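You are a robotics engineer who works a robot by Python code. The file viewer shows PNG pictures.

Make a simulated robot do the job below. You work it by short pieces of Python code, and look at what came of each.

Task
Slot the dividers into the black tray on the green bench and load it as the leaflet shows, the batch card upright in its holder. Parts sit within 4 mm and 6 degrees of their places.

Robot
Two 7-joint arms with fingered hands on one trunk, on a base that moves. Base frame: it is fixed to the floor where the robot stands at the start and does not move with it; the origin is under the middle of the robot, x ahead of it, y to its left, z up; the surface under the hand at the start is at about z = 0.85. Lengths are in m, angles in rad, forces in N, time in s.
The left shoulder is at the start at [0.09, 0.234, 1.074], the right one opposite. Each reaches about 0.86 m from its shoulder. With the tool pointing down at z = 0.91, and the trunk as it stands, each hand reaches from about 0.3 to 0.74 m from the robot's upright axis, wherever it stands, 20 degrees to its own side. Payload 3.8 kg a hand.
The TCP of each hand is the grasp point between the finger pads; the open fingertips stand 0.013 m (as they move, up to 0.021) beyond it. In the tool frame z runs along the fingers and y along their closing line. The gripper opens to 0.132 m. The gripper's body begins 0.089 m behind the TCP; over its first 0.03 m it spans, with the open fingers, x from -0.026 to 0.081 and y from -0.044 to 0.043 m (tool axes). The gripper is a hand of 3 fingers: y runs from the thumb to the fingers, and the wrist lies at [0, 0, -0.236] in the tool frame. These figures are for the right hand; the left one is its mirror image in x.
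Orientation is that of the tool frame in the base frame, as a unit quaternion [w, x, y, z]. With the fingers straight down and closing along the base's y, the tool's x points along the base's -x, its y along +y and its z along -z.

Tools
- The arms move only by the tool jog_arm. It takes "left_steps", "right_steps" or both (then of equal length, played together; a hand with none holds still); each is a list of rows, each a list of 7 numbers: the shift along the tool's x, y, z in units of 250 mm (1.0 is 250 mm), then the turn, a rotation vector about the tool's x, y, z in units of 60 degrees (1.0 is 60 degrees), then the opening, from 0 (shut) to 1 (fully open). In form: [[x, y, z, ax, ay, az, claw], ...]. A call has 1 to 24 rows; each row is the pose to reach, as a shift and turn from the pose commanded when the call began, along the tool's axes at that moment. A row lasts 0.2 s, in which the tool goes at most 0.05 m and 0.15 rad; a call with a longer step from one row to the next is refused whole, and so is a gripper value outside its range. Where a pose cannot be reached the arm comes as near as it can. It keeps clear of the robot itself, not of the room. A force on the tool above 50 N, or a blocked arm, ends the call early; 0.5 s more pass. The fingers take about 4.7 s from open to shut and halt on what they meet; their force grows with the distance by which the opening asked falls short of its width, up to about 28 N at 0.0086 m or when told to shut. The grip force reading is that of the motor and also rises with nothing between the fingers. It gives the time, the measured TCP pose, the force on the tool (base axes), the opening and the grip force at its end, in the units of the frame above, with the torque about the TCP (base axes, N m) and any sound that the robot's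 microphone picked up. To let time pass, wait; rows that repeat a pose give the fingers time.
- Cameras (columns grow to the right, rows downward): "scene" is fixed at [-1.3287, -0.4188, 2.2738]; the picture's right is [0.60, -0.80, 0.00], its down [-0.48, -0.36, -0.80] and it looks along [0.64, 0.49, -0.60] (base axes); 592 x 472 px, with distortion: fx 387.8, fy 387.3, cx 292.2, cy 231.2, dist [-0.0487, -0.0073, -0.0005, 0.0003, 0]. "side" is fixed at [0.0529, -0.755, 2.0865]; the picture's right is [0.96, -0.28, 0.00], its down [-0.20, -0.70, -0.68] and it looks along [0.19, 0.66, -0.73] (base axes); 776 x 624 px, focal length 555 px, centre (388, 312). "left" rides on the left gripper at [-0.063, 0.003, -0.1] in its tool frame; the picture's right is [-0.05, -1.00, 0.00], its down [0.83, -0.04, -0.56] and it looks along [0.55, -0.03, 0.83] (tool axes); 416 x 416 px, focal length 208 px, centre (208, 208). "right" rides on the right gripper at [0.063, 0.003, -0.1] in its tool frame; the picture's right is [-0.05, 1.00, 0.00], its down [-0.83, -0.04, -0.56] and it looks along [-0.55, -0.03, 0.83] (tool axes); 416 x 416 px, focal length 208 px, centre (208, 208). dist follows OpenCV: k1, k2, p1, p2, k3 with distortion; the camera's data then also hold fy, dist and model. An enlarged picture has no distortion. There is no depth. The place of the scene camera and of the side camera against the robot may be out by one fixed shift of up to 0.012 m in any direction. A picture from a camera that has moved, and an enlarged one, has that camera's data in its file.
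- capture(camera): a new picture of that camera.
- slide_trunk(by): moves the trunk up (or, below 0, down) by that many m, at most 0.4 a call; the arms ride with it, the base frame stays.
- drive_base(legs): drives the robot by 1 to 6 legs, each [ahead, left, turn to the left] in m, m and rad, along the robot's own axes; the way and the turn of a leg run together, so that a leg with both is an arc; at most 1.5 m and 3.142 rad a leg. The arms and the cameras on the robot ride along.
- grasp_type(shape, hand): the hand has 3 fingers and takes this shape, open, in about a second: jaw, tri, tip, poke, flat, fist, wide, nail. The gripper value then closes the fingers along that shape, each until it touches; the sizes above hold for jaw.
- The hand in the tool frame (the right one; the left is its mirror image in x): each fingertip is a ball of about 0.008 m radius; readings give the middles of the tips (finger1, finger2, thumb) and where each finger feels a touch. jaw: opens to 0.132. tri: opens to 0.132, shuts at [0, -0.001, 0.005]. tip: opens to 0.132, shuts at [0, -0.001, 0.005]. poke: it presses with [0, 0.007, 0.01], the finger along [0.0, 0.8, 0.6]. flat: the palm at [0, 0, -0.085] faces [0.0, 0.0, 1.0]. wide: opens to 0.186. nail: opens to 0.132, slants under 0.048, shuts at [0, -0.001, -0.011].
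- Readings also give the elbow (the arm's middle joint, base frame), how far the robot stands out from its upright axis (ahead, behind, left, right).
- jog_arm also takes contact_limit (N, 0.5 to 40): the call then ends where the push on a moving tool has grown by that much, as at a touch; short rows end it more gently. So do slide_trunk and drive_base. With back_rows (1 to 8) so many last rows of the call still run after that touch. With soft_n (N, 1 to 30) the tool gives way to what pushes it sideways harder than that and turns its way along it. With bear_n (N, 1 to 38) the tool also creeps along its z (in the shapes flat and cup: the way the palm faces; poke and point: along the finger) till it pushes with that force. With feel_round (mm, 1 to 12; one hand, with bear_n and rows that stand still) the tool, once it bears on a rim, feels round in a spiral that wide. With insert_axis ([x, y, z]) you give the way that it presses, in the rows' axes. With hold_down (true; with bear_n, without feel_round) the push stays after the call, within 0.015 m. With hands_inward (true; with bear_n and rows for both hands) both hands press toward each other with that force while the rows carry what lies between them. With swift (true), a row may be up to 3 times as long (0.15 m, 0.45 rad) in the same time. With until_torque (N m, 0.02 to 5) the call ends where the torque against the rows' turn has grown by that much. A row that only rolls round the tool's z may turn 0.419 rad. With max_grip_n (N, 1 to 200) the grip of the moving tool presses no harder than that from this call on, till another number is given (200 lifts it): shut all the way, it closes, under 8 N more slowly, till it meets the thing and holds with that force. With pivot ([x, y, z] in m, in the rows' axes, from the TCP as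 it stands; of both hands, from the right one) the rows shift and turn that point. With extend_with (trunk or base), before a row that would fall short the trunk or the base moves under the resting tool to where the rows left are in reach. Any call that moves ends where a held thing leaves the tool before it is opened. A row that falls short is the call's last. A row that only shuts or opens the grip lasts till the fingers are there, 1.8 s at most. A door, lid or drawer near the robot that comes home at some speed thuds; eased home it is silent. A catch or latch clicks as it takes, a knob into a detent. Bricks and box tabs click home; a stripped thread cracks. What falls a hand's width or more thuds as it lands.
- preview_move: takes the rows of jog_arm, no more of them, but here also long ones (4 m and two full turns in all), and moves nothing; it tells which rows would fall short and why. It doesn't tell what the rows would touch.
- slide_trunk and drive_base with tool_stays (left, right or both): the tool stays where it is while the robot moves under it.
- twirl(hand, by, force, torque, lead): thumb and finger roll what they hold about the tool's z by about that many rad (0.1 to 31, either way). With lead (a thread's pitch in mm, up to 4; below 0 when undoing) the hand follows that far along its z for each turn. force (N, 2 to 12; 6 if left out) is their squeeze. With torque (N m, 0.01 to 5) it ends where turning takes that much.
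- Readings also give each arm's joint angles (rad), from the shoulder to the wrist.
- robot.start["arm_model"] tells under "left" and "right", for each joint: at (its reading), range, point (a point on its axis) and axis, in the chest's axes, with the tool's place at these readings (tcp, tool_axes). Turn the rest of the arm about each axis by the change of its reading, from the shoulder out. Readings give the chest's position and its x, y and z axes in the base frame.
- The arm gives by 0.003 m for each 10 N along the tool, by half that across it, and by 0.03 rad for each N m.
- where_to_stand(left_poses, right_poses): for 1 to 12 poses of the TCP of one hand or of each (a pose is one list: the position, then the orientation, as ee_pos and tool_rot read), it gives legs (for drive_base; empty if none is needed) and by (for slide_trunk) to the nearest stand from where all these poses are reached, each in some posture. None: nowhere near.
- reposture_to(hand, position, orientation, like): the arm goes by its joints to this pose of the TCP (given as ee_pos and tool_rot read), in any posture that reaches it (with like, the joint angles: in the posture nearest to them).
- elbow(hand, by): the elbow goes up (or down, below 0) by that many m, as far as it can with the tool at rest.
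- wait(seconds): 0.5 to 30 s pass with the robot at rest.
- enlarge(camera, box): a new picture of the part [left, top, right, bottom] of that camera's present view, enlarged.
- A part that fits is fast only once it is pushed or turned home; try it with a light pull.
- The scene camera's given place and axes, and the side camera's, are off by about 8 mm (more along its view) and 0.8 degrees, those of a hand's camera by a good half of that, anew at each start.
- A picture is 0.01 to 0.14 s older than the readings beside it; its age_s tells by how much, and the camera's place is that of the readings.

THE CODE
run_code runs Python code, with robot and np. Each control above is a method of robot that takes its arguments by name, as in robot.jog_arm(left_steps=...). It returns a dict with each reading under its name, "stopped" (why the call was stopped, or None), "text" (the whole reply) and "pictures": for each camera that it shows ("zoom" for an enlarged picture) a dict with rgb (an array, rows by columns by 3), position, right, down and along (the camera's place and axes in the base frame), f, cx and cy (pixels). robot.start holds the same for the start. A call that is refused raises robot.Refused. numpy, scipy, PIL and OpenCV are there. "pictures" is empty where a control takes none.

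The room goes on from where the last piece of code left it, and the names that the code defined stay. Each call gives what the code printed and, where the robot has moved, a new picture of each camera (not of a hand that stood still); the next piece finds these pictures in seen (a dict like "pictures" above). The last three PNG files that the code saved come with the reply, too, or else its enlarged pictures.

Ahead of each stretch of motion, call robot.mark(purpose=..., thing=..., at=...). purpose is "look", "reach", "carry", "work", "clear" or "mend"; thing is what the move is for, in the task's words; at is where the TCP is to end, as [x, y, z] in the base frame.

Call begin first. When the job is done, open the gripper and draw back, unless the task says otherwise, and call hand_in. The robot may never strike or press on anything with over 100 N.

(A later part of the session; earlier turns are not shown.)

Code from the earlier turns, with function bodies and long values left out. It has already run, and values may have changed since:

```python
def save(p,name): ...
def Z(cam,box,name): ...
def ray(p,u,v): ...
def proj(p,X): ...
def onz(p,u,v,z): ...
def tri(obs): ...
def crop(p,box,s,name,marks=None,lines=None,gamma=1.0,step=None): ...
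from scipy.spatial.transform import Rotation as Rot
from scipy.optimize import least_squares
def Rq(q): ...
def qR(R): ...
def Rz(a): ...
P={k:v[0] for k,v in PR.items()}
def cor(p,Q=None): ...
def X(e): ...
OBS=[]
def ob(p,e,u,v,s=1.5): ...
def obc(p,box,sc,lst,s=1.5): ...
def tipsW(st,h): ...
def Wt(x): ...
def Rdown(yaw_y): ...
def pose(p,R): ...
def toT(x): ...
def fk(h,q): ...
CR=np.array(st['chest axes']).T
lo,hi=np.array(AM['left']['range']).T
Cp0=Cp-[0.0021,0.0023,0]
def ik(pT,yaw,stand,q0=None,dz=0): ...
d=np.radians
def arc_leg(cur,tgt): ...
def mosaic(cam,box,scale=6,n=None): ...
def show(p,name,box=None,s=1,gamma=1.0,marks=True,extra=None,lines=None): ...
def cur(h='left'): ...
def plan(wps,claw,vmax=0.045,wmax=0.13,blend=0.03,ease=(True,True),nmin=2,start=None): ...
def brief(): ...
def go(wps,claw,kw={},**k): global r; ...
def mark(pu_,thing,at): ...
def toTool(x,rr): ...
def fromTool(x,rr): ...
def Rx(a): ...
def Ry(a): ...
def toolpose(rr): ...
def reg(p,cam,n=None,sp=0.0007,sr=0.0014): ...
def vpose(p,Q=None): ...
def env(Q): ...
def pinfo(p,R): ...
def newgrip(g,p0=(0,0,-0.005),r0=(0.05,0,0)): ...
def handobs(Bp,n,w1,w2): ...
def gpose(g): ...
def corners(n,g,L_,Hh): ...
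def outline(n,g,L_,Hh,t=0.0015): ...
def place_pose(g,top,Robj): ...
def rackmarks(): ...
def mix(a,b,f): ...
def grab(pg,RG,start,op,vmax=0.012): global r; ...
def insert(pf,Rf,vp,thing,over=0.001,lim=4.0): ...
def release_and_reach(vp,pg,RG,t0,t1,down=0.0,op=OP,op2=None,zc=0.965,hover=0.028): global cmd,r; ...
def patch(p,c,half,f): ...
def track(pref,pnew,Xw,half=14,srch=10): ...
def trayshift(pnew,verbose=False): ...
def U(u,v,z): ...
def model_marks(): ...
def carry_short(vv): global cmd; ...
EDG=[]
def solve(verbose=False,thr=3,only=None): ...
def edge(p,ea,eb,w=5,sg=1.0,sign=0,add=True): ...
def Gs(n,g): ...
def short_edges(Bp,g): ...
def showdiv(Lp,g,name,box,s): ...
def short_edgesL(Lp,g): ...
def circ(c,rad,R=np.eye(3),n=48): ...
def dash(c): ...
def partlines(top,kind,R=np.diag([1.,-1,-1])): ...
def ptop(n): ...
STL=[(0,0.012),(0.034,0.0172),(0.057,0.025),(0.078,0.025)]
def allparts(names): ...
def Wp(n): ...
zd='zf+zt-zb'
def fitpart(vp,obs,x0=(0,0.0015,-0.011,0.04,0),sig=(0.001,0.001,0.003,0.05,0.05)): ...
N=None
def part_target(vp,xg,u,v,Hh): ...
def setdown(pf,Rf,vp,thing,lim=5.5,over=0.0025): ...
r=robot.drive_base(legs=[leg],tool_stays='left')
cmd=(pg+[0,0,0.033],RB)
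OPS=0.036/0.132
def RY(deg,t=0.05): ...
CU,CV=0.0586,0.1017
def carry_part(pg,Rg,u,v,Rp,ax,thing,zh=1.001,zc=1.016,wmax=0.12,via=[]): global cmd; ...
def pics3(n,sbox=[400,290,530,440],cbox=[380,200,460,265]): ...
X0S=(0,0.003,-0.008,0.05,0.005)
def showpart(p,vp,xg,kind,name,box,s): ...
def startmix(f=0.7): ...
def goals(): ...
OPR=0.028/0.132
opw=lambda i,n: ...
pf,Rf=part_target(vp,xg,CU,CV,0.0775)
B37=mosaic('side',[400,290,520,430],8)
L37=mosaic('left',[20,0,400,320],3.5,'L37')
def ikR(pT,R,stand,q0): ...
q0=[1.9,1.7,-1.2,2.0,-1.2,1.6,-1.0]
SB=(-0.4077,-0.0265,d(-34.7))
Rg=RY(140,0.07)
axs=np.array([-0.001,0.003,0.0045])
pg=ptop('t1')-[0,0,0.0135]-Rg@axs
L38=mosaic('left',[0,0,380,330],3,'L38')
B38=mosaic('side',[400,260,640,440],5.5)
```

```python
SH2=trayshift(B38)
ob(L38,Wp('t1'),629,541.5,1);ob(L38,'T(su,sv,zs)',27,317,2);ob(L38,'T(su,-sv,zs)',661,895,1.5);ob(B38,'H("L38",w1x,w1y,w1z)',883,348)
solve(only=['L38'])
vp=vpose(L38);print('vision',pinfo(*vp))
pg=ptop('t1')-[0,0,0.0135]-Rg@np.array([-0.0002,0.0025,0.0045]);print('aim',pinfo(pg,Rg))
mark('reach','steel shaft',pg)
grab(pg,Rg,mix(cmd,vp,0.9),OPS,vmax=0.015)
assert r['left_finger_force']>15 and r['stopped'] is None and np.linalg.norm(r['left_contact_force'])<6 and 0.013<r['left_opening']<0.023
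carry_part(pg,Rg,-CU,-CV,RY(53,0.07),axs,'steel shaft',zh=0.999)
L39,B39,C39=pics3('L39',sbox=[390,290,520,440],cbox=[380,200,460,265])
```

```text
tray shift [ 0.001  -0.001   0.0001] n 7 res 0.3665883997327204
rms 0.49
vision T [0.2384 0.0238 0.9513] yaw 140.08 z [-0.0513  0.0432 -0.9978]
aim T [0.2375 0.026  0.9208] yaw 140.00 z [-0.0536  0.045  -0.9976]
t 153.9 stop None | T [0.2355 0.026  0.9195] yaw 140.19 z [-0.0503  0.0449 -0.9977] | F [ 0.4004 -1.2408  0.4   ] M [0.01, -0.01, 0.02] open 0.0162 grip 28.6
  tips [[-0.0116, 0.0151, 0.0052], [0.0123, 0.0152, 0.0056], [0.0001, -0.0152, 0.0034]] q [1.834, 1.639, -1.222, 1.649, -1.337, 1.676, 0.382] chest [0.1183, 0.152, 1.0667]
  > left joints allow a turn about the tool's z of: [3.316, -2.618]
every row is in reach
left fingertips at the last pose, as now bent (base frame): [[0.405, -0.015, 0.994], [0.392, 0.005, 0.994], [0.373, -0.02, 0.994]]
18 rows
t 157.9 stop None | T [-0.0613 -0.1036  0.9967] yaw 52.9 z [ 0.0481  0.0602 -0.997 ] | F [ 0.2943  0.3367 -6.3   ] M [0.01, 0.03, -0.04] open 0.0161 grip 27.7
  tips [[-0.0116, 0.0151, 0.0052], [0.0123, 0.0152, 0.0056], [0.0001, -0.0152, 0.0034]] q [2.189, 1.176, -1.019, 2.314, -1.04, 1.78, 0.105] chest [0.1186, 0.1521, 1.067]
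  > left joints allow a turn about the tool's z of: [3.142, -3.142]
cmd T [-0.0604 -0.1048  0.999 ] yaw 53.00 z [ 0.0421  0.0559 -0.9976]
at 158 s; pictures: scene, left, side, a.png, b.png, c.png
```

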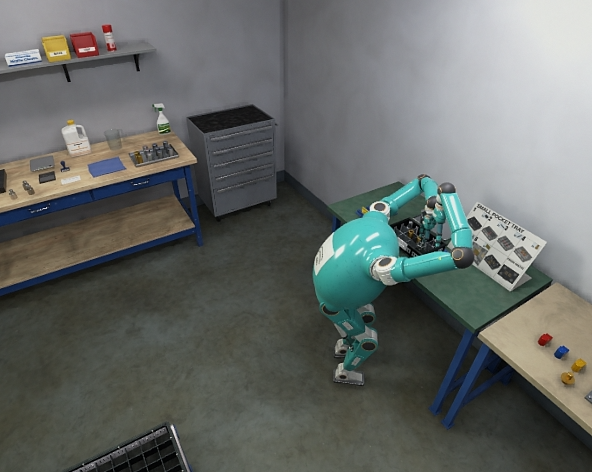

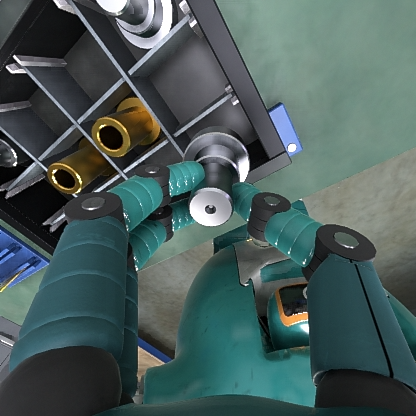

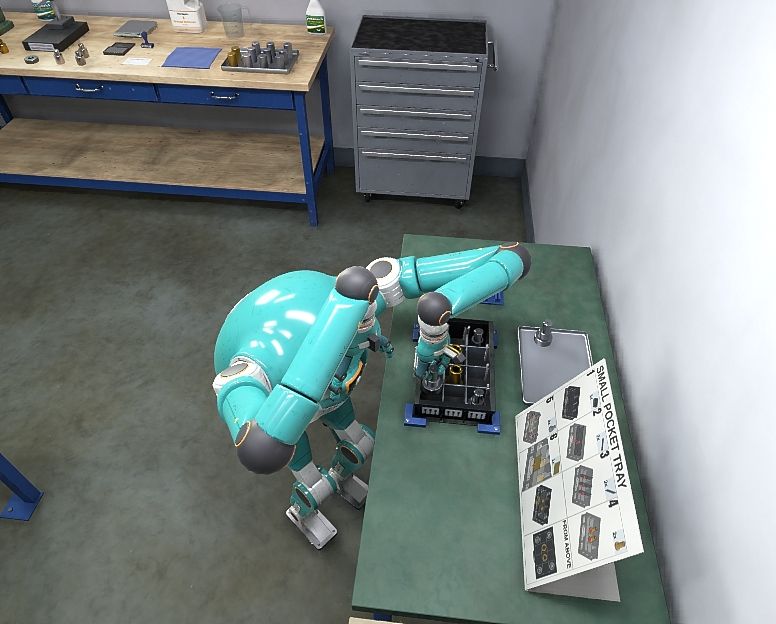

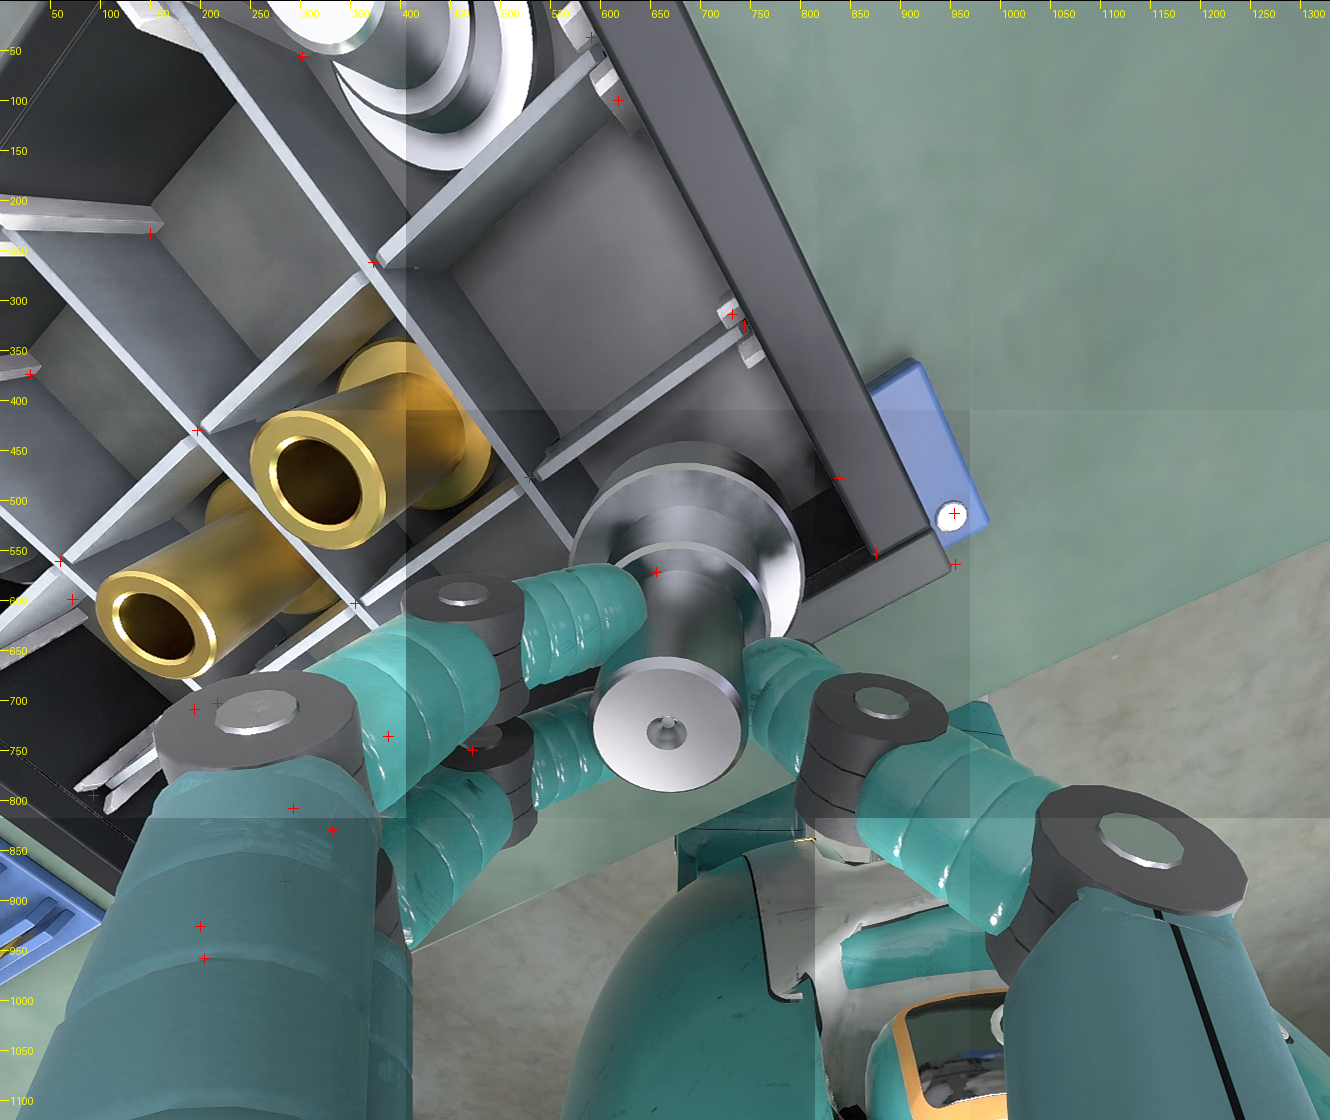

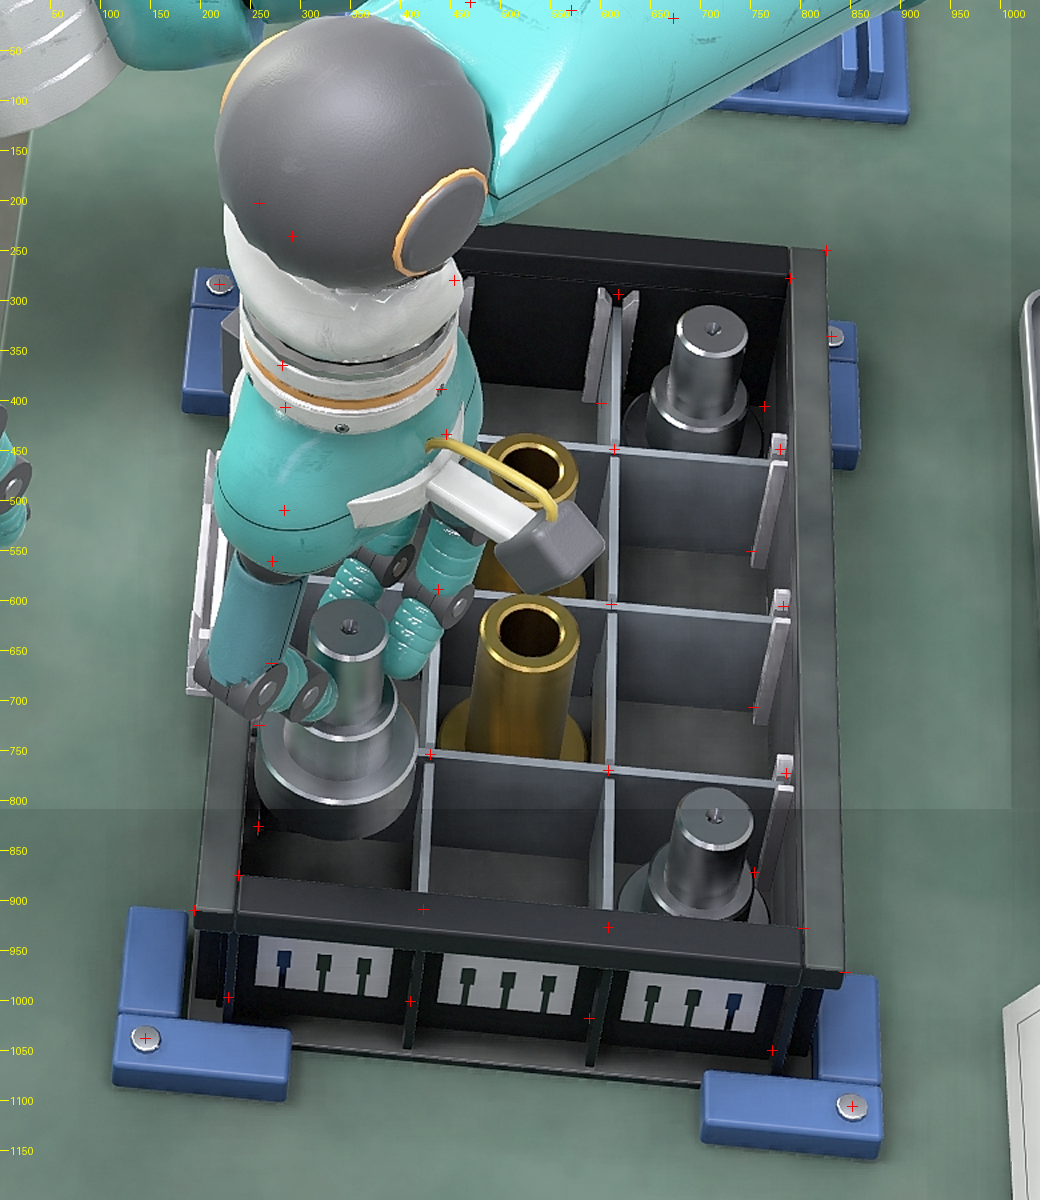

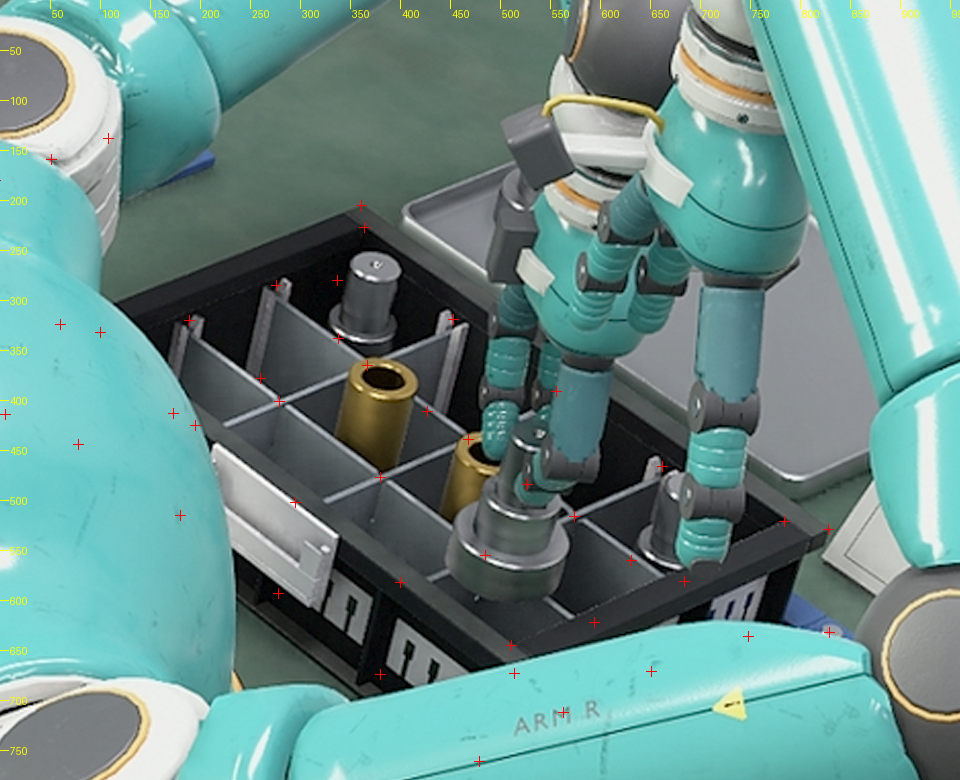

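```python
obc(L39,(0,0),1,[('T(-su,-sv,zs)',952,517),(U('-Bw','-A','zr'),952,570),(U('-bi','-ai','zr'),875,558),(U('pu','-pv',zd),372,268),(U('pu',0,zd),198,435),(U('-pu','-pv',zd),528,482),(U('pu','pv',zd),62,565),(U('-pu','ai-rd/2','zrib'),93,798),(U('-pu','-ai+rd/2','zrib'),742,331)])
solve(only=['L39'])
vp=vpose(L39);print(pinfo(*vp))
xg=fitpart(vp,[(L39,0,1e-5,(666.5,733,N,N)),(L39,0.001,0.012,(587,656,747,N)),(L39,0.057,0.025,(569,462,805,N)),(L39,0.076,0.025,(N,441,N,N)),(B39,0,1e-5,(350,627,N,N)),(B39,0.057,0.025,(N,N,418,N)),(B39,0.076,0.025,(253,N,N,839)),(C39,0.076,0.025,(445,N,N,599)),(C39,0.057,0.025,(N,N,570,N))],x0=X0S,sig=(0.002,0.002,0.003,0.05,0.05))
pf,Rf=part_target(vp,xg,-CU,-CV,0.0775)
showpart(B39,vp,xg,STL,'a.png',(210,570,470,870),3)
```

```text
rms 0.29
T [-0.0608 -0.1027  0.9971] yaw 52.88 z [ 0.0494  0.0589 -0.997 ]
res [-0.2 -0.3 -0.9  0.1  1.7 -0.4  0.1  0.8  0.1 -0.2 -0.9  0.1  1.3  0.2 -0.3  2.5 -1.8 -0.2  0.1 -0.7  0.6 -0. ]
in hand [-0.0004  0.0032 -0.0101  0.0789  0.0035]
top [-0.0591 -0.101   1.0074] base [-0.0591 -0.1011  0.9304]
pocket [-0.0576 -0.1028  0.9298] final T [-0.0594 -0.1045  0.9195] yaw 52.88 z [ 0.0504  0.0607 -0.9969]
at 158 s; pictures: a.png
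```

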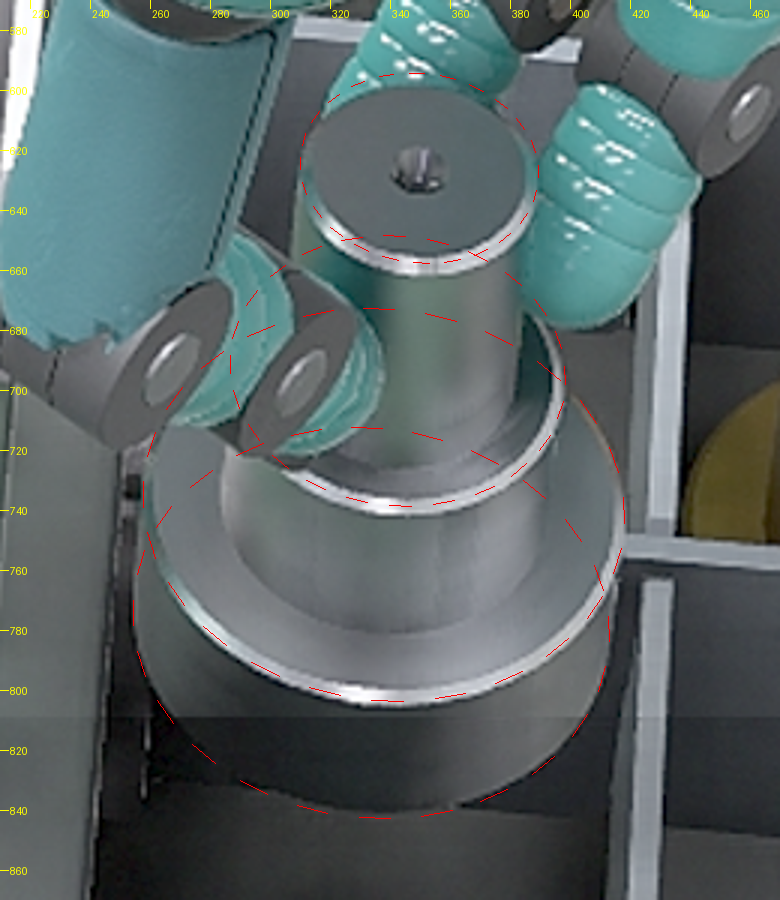

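```python
pf=pf+Rz(P['th'])@[0.0003,0.0004,0]
setdown(pf,Rf,startmix(0.5),'steel shaft',lim=8,over=0.0025)
B40=mosaic('side',[395,300,515,440],8);show(B40,'b.png',gamma=0.7,marks=False,lines=goals())
L40=mosaic('left',[20,0,400,320],3,'L40');show(L40,'a.png',gamma=0.7,lines=goals())
```

```text
19 rows
t 162.1 stop None | T [-0.06   -0.1045  0.9189] yaw 52.89 z [ 0.0462  0.0605 -0.9971] | F [-0.3033  0.7403  0.    ] M [-0.01, 0.0, -0.01] open 0.0162 grip 27.7
  tips [[-0.0116, 0.0151, 0.0052], [0.0116, 0.0143, 0.0044], [0.0001, -0.0152, 0.0034]] q [2.019, 1.15, -1.103, 2.417, -1.262, 1.686, 0.143] chest [0.1181, 0.1522, 1.0671]
  > left joints allow a turn about the tool's z of: [3.142, -2.967]
at 162 s; pictures: scene, left, side, b.png, a.png
```

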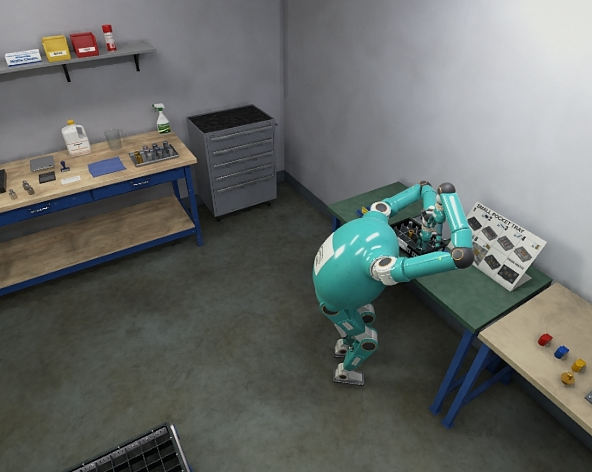

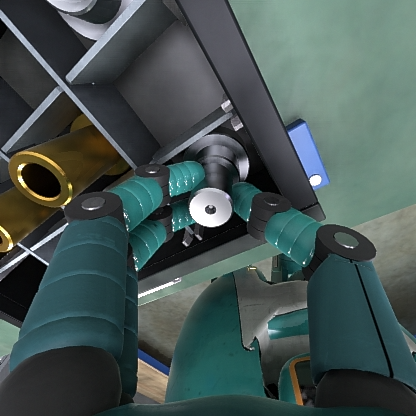

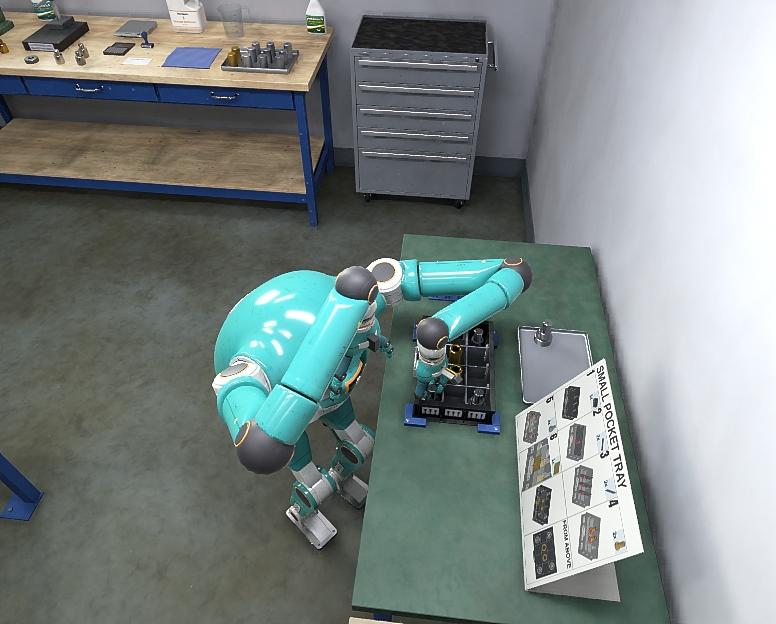

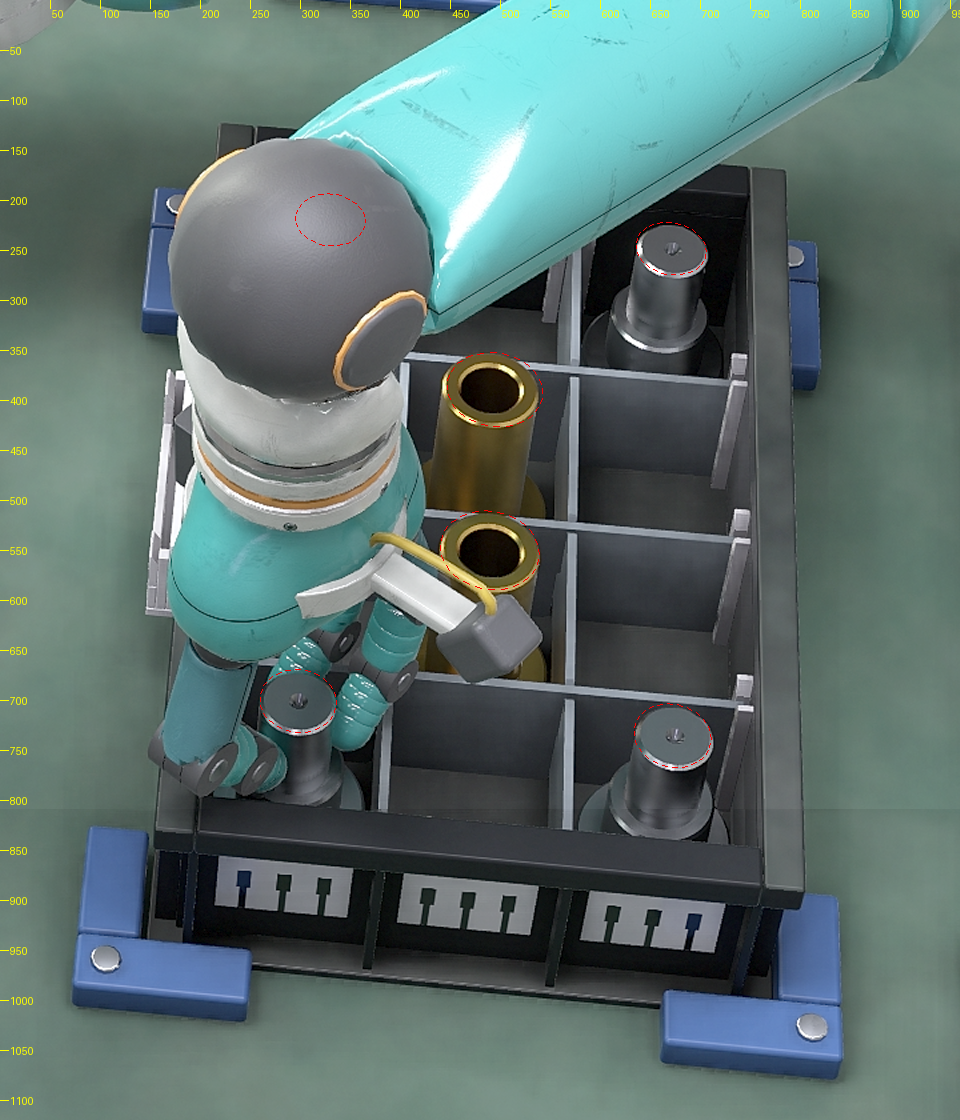

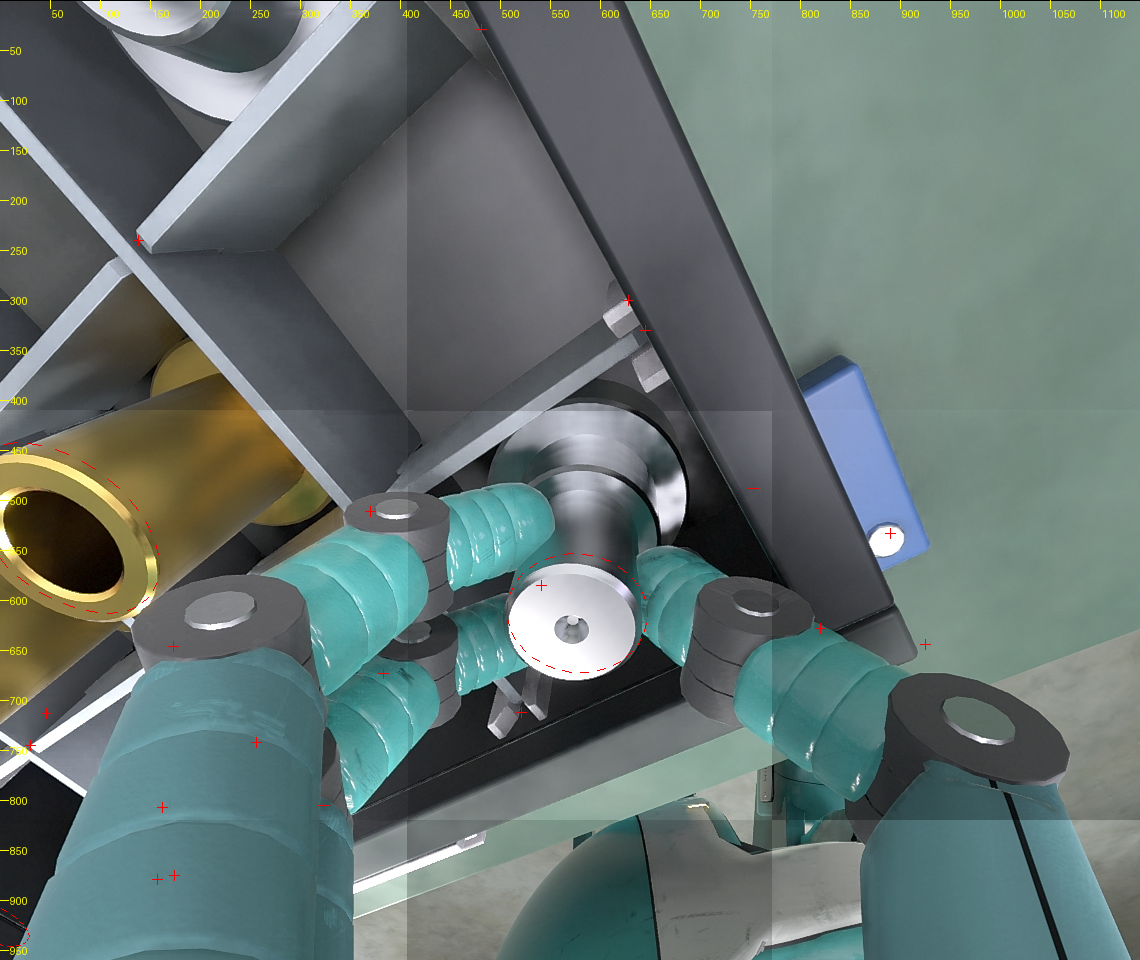

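```python
def corner_release(pf,Rf):
    global r
    mark('clear','steel shaft',[pf[0],pf[1],0.98])
    r=robot.jog_arm(left_steps=[[0,0,0,0,0,0,0.022/0.132],[0,0.0016/0.25,-0.0015/0.25,0,0,0,0.026/0.132]]);brief()
    return (pf-[0,0,0.001]+Rf@[0,0.0016,-0.0015],Rf)
s=corner_release(pf,Rf)
assert np.linalg.norm(r['left_contact_force'])<5
Rg=RY(10,0.07);pg=ptop('t2')-[0,0,0.0125]-Rg@np.array([-0.0002,0.0025,0.0045])
mark('reach','steel shaft',pg)
go([([s[0][0],s[0][1],0.985],s[1]),([pg[0],pg[1],0.985],Rg),(pg+[0,0,0.04],Rg)],lambda i,n:(0.026 if i<2 else 0.036)/0.132,vmax=0.04,blend=0.03,start=s)
cmd=(pg+[0,0,0.04],Rg);print(pinfo(*cmd))
B41=mosaic('side',[395,300,515,440],8);show(B41,'b.png',gamma=0.7,marks=False,lines=goals())
```

```text
t 163.8 stop None | T [-0.06   -0.1043  0.9189] yaw 52.89 z [ 0.0462  0.0605 -0.9971] | F [-0.2397 -0.2063  0.1   ] M [-0.07, 0.05, 0.0] open 0.0247 grip 0.1
  tips [[-0.0116, 0.0202, 0.0052], [0.0128, 0.0199, 0.0043], [0.0005, -0.0201, 0.0039]] q [2.019, 1.15, -1.101, 2.417, -1.262, 1.686, 0.143] chest [0.1181, 0.1522, 1.067]
  > left joints allow a turn about the tool's z of: [3.142, -2.967]
14 rows
t 167.0 stop None | T [0.2486 0.1553 0.9572] yaw 10.02 z [ 0.0675  0.0107 -0.9977] | F [-0.9723  0.7904  0.2   ] M [-0.03, 0.02, 0.02] open 0.0369 grip 0.0
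  tips [[-0.012, 0.0265, 0.0053], [0.012, 0.0261, 0.0053], [0.0009, -0.0275, 0.0041]] q [1.555, 2.009, -1.004, 1.716, -1.285, 1.567, -2.173] chest [0.1181, 0.1522, 1.0669]
  > left joints allow a turn about the tool's z of: [0.698, -5.061]
T [0.2489 0.153  0.9618] yaw 10.00 z [ 0.0689  0.0121 -0.9976]
at 167 s; pictures: scene, left, side, b.png
```

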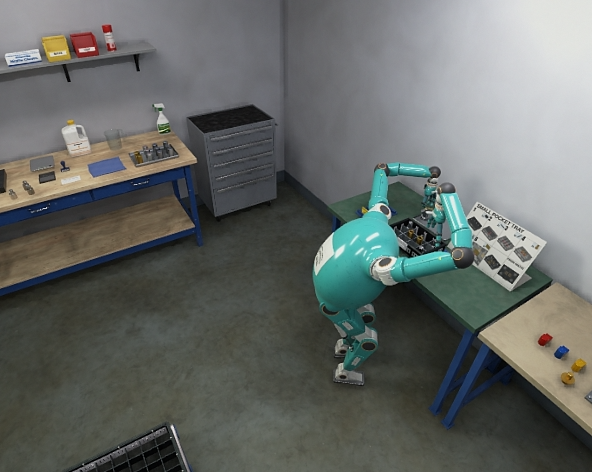

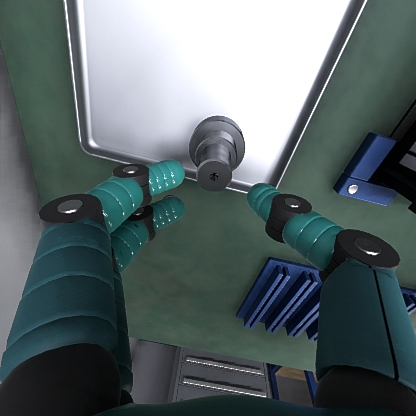

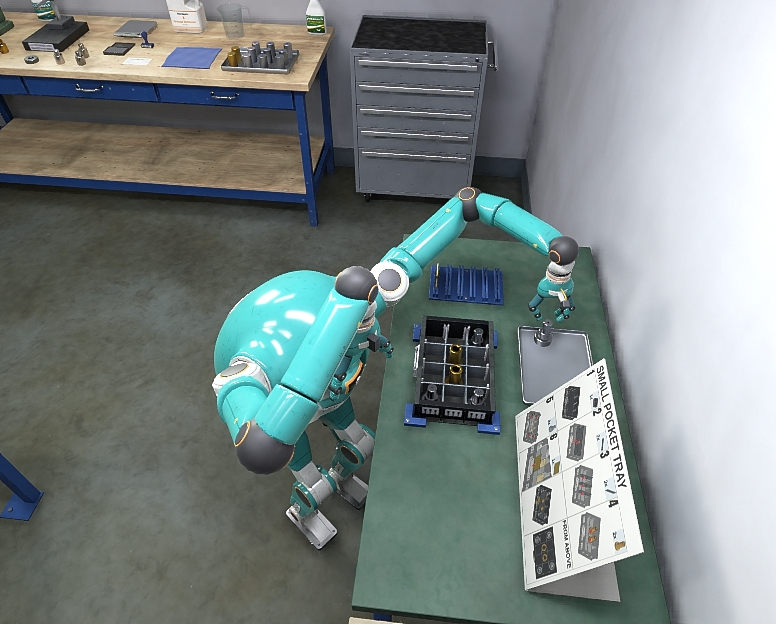

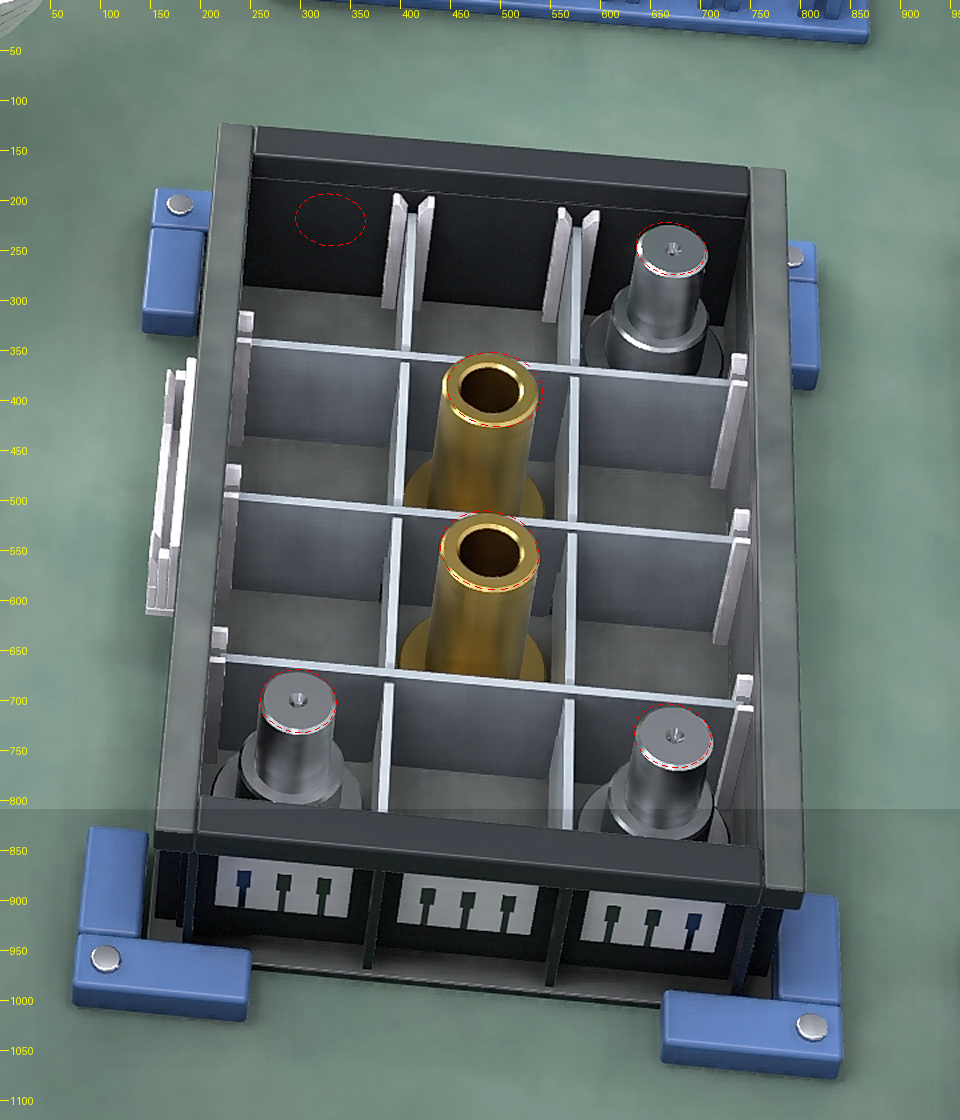

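```python
g_=X('T(-0.48,-0.04,0)');leg=arc_leg(r['robot x, y, heading'],[g_[0],g_[1],P['th']+d(-13)]);print(leg)
mark('reach','steel shaft',pg)
r=robot.drive_base(legs=[leg],tool_stays='left');brief()
print('base',toT(r['robot x, y, heading'][:2]+[0]),np.degrees(r['robot x, y, heading'][2]-P['th']))
L42=mosaic('left',[40,40,416,350],3,'L42');show(L42,'a.png',gamma=0.7,lines=partlines(ptop('t2'),STL),extra=[ptop('t2')]);print(pinfo(*vpose(L42)))
```

```text
[-0.06102628365259592, -0.04179489165374772, 0.3782040956785835]
t 170.5 stop None | T [0.2503 0.1461 0.9573] yaw 9.44 z [ 0.0631  0.0106 -0.9979] | F [ 0.7448 -0.2352  0.9   ] M [0.03, -0.02, 0.01] open 0.0369 grip 0.0
  tips [[-0.012, 0.0265, 0.0053], [0.012, 0.0261, 0.0053], [0.0009, -0.0275, 0.0041]] q [1.983, 1.087, -1.105, 0.902, -1.642, 1.772, -2.464] chest [0.0575, 0.1793, 1.0668]
base [-0.4779 -0.0358  0.    ] -14.157609411261339
T [0.2506 0.1473 0.9581] yaw 9.42 z [ 0.0595  0.0107 -0.9982]
at 170 s; pictures: scene, right, left, side, a.png
```

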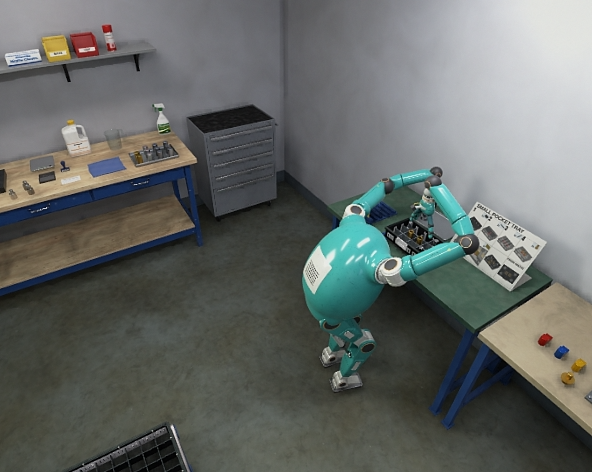

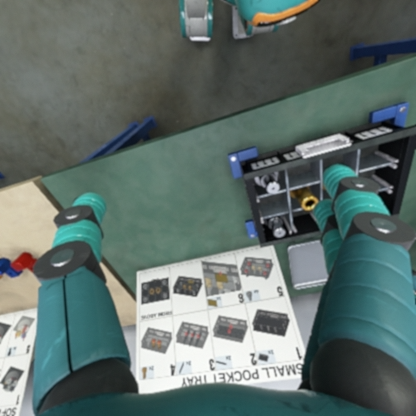

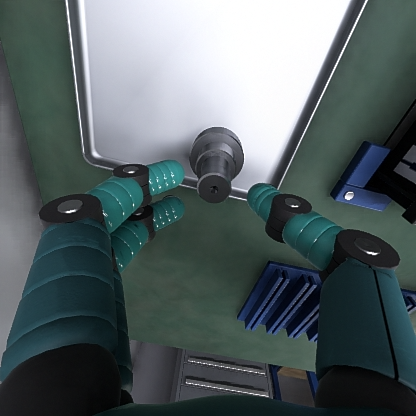

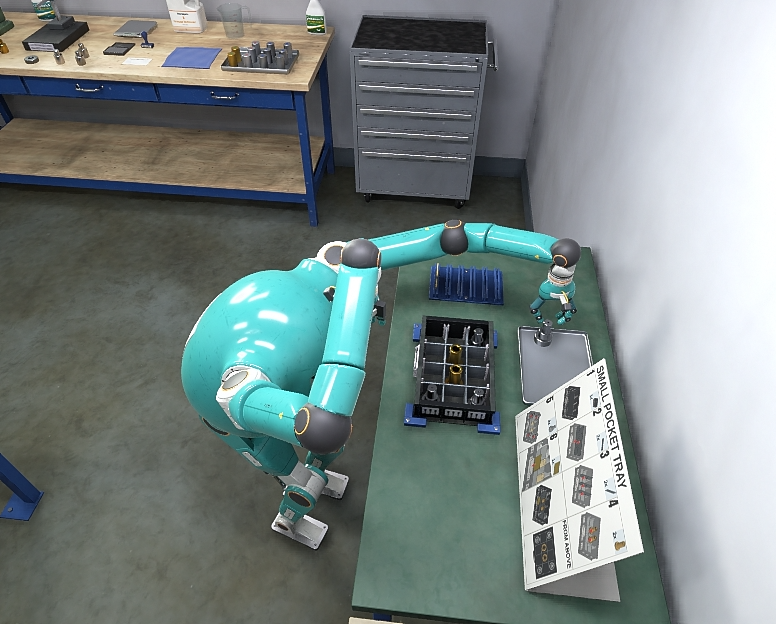

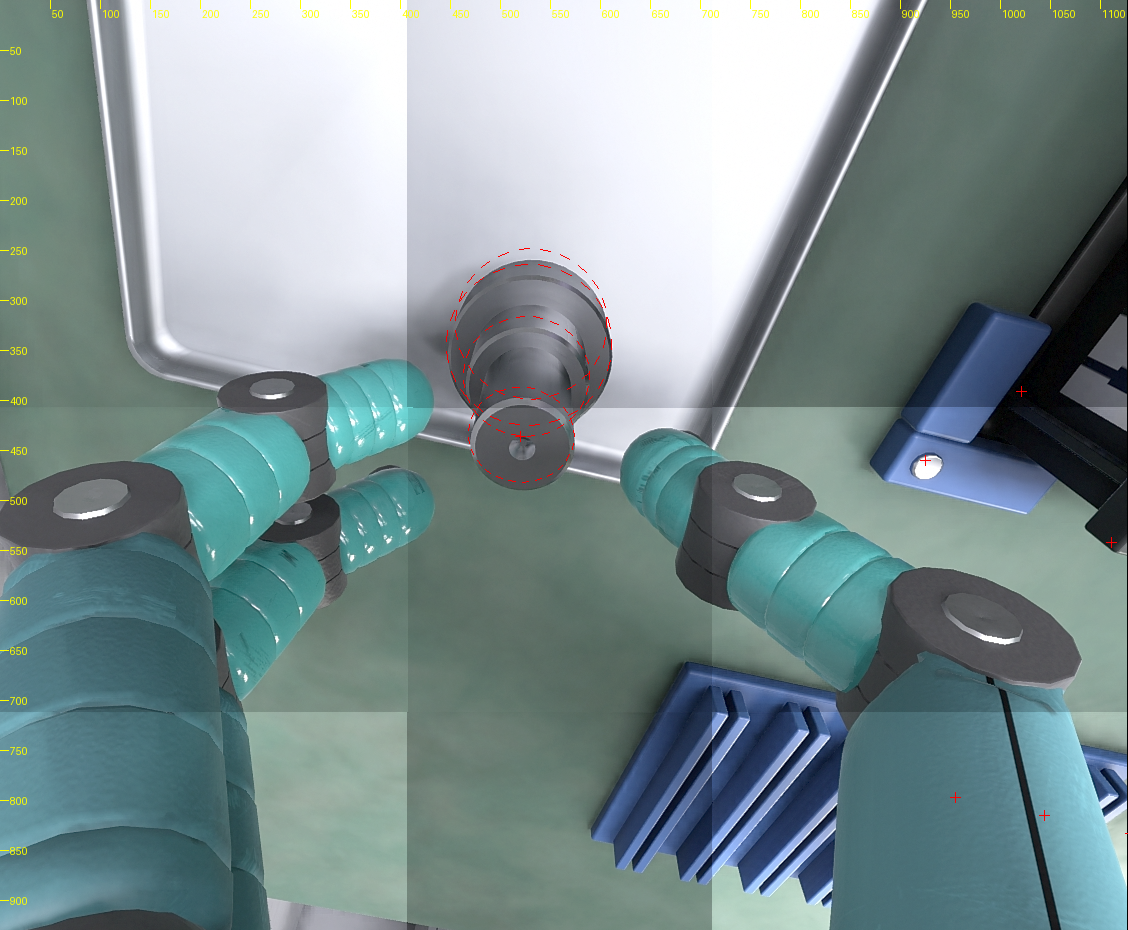

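```python
reg(L42,'left','L42',sp=0.0015)
ob(L42,Wp('t2'),522,448,1);ob(L42,'T(su,sv,zs)',927,466,1.5)
solve(only=['L42'])
vp=vpose(L42);print('vision',pinfo(*vp));print('aim',pinfo(pg,Rg))
mark('reach','steel shaft',pg)
go([(pg+[0,0,0.02],Rg),(pg,Rg)],OPS,vmax=0.015,blend=0.01,start=vp)
L43=mosaic('left',[60,60,360,320],3,'L43');show(L43,'a.png',gamma=0.6,marks=False,lines=partlines(ptop('t2'),STL[:1]),extra=[X('H("L43",-0.0003,0.003,-0.008)')]);print(pinfo(*vpose(L43)))
```

```text
rms 0.58
vision T [0.2514 0.1456 0.9566] yaw 9.39 z [ 0.0594  0.0107 -0.9982]
aim T [0.2489 0.153  0.9218] yaw 10.00 z [ 0.0689  0.0121 -0.9976]
5 rows
t 171.7 stop None | T [0.2465 0.1542 0.9223] yaw 10.02 z [ 0.0674  0.0063 -0.9977] | F [ 0.6689 -0.0501 -0.6   ] M [-0.04, -0.01, -0.04] open 0.0369 grip 0.1
  tips [[-0.012, 0.0265, 0.0053], [0.012, 0.0261, 0.0053], [0.0009, -0.0275, 0.0041]] q [1.897, 1.131, -1.098, 0.998, -1.634, 1.702, -2.421] chest [0.0576, 0.1797, 1.0668]
  > left joints allow a turn about the tool's z of: [0.524, -5.411]
T [0.2492 0.1548 0.9223] yaw 10.04 z [ 0.0695  0.0062 -0.9976]
at 172 s; pictures: scene, left, side, a.png
```

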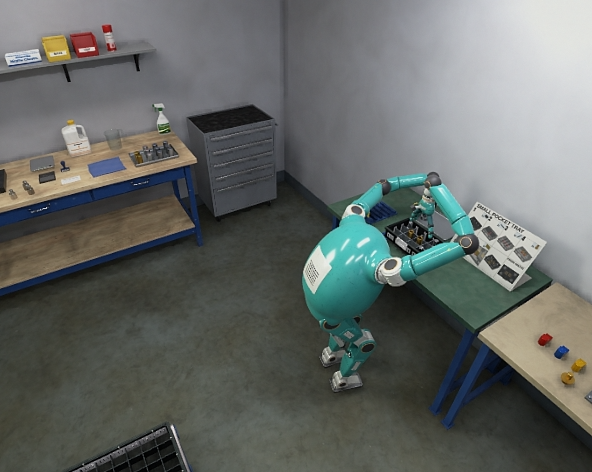

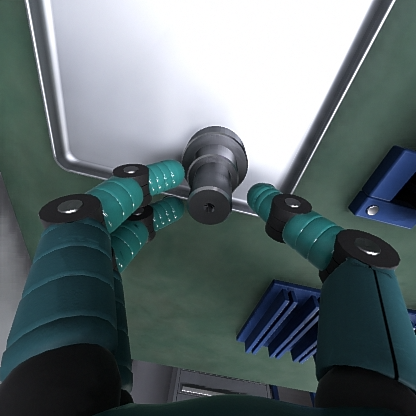

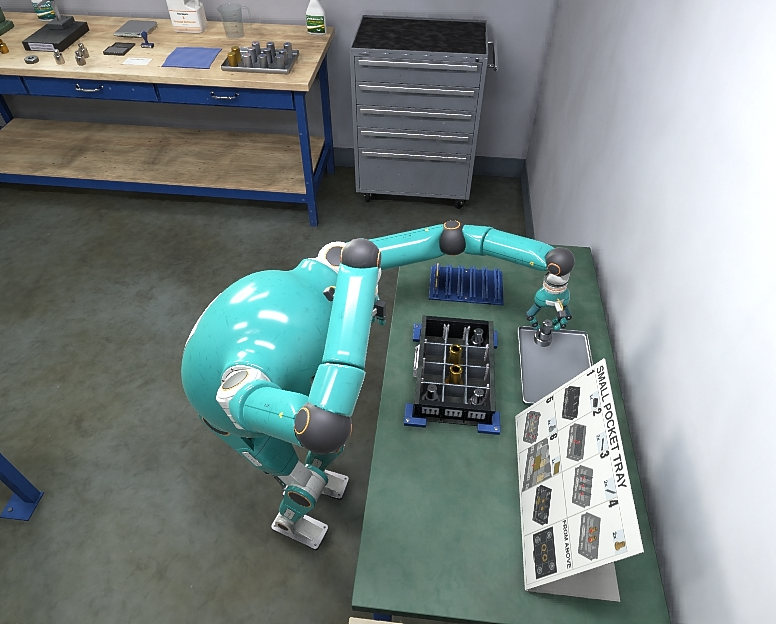

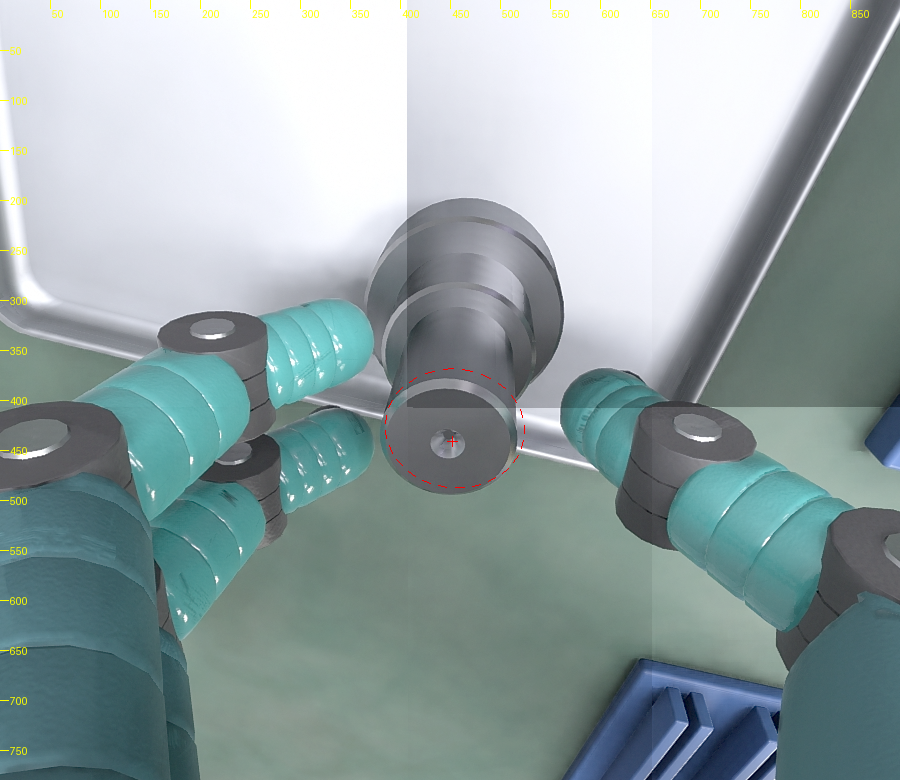

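```python
print(pinfo(pg,Rg))
```

```text
T [0.2489 0.153  0.9218] yaw 10.00 z [ 0.0689  0.0121 -0.9976]
at 172 s; pictures: none, as the robot has not moved
```

```python
mark('reach','steel shaft',pg)
r=robot.jog_arm(left_steps=[[0,0,0,0,0,0,0]]);brief()
assert 0.012<r['left_opening']<0.028 and r['left_finger_force']>12
carry_part(pg,Rg,-CU,CV,RY(-53,0.07),axs,'steel shaft',zh=0.999)
print([ (o[1],round(o[3]),round(o[4])) for o in OBS if o[0].get('id') in ('L39',)])
print([ (o[1]) for o in EDG if o[0].get('id') in ('L39',)])
sb=proj(cor(robot.start['pictures']['side']) if False else robot.start['pictures']['side'],X(U(-CU,CV,0.96)));print(sb)
```

```text
t 173.4 stop None | T [0.2483 0.154  0.9205] yaw 10.02 z [ 0.0674  0.0063 -0.9977] | F [-0.8495 -0.5642  0.4   ] M [0.03, 0.02, -0.05] open 0.016 grip 19.3
  tips [[-0.0123, 0.016, 0.0047], [0.0118, 0.0146, 0.0049], [0.0005, -0.0149, 0.0028]] q [1.895, 1.129, -1.098, 0.997, -1.634, 1.7, -2.423] chest [0.0576, 0.1797, 1.0668]
  > left joints allow a turn about the tool's z of: [0.524, -5.411]
every row is in reach
left fingertips at the last pose, as now bent (base frame): [[0.459, 0.16, 0.996], [0.482, 0.167, 0.996], [0.463, 0.193, 0.996]]
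17 rows
t 177.2 stop None | T [-0.0585  0.102   1.0001] yaw 307.23 z [ 0.0424 -0.054  -0.9976] | F [-0.1517  0.3701 -6.5   ] M [0.0, 0.01, 0.01] open 0.0154 grip 27.9
  tips [[-0.0123, 0.016, 0.0047], [0.0118, 0.0146, 0.0049], [0.0005, -0.0149, 0.0028]] q [1.96, 1.62, -0.906, 2.278, -1.105, 1.717, -2.608] chest [0.0579, 0.1796, 1.0672]
  > left joints allow a turn about the tool's z of: [0.349, -5.585]
cmd T [-0.0588  0.1039  0.999 ] yaw 307.00 z [ 0.0421 -0.0559 -0.9976]
[('T(-su,-sv,zs)', 952, 517), ('T(-Bw+(0.00098)-(-A)*(-0.00011),-A+(-0.00107)+(-Bw)*(-0.00011),zr)', 952, 570), ('T(-bi+(0.00098)-(-ai)*(-0.00011),-ai+(-0.00107)+(-bi)*(-0.00011),zr)', 875, 558), ('T(pu+(0.00098)-(-pv)*(-0.00011),-pv+(-0.00107)+(pu)*(-0.00011),zf+zt-zb)', 372, 268), ('T(pu+(0.00098)-(0)*(-0.00011),0+(-0.00107)+(pu)*(-0.00011),zf+zt-zb)', 198, 435), ('T(-pu+(0.00098)-(-pv)*(-0.00011),-pv+(-0.00107)+(-pu)*(-0.00011),zf+zt-zb)', 528, 482), ('T(pu+(0.00098)-(pv)*(-0.00011),pv+(-0.00107)+(pu)*(-0.00011),zf+zt-zb)', 62, 565), ('T(-pu+(0.00098)-(ai-rd/2)*(-0.00011),ai-rd/2+(-0.00107)+(-pu)*(-0.00011),zrib)', 93, 798), ('T(-pu+(0.00098)-(-ai+rd/2)*(-0.00011),-ai+rd/2+(-0.00107)+(-pu)*(-0.00011),zrib)', 742, 331)]
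[]
[439.8744 324.2386]
at 177 s; pictures: scene, left, side
```

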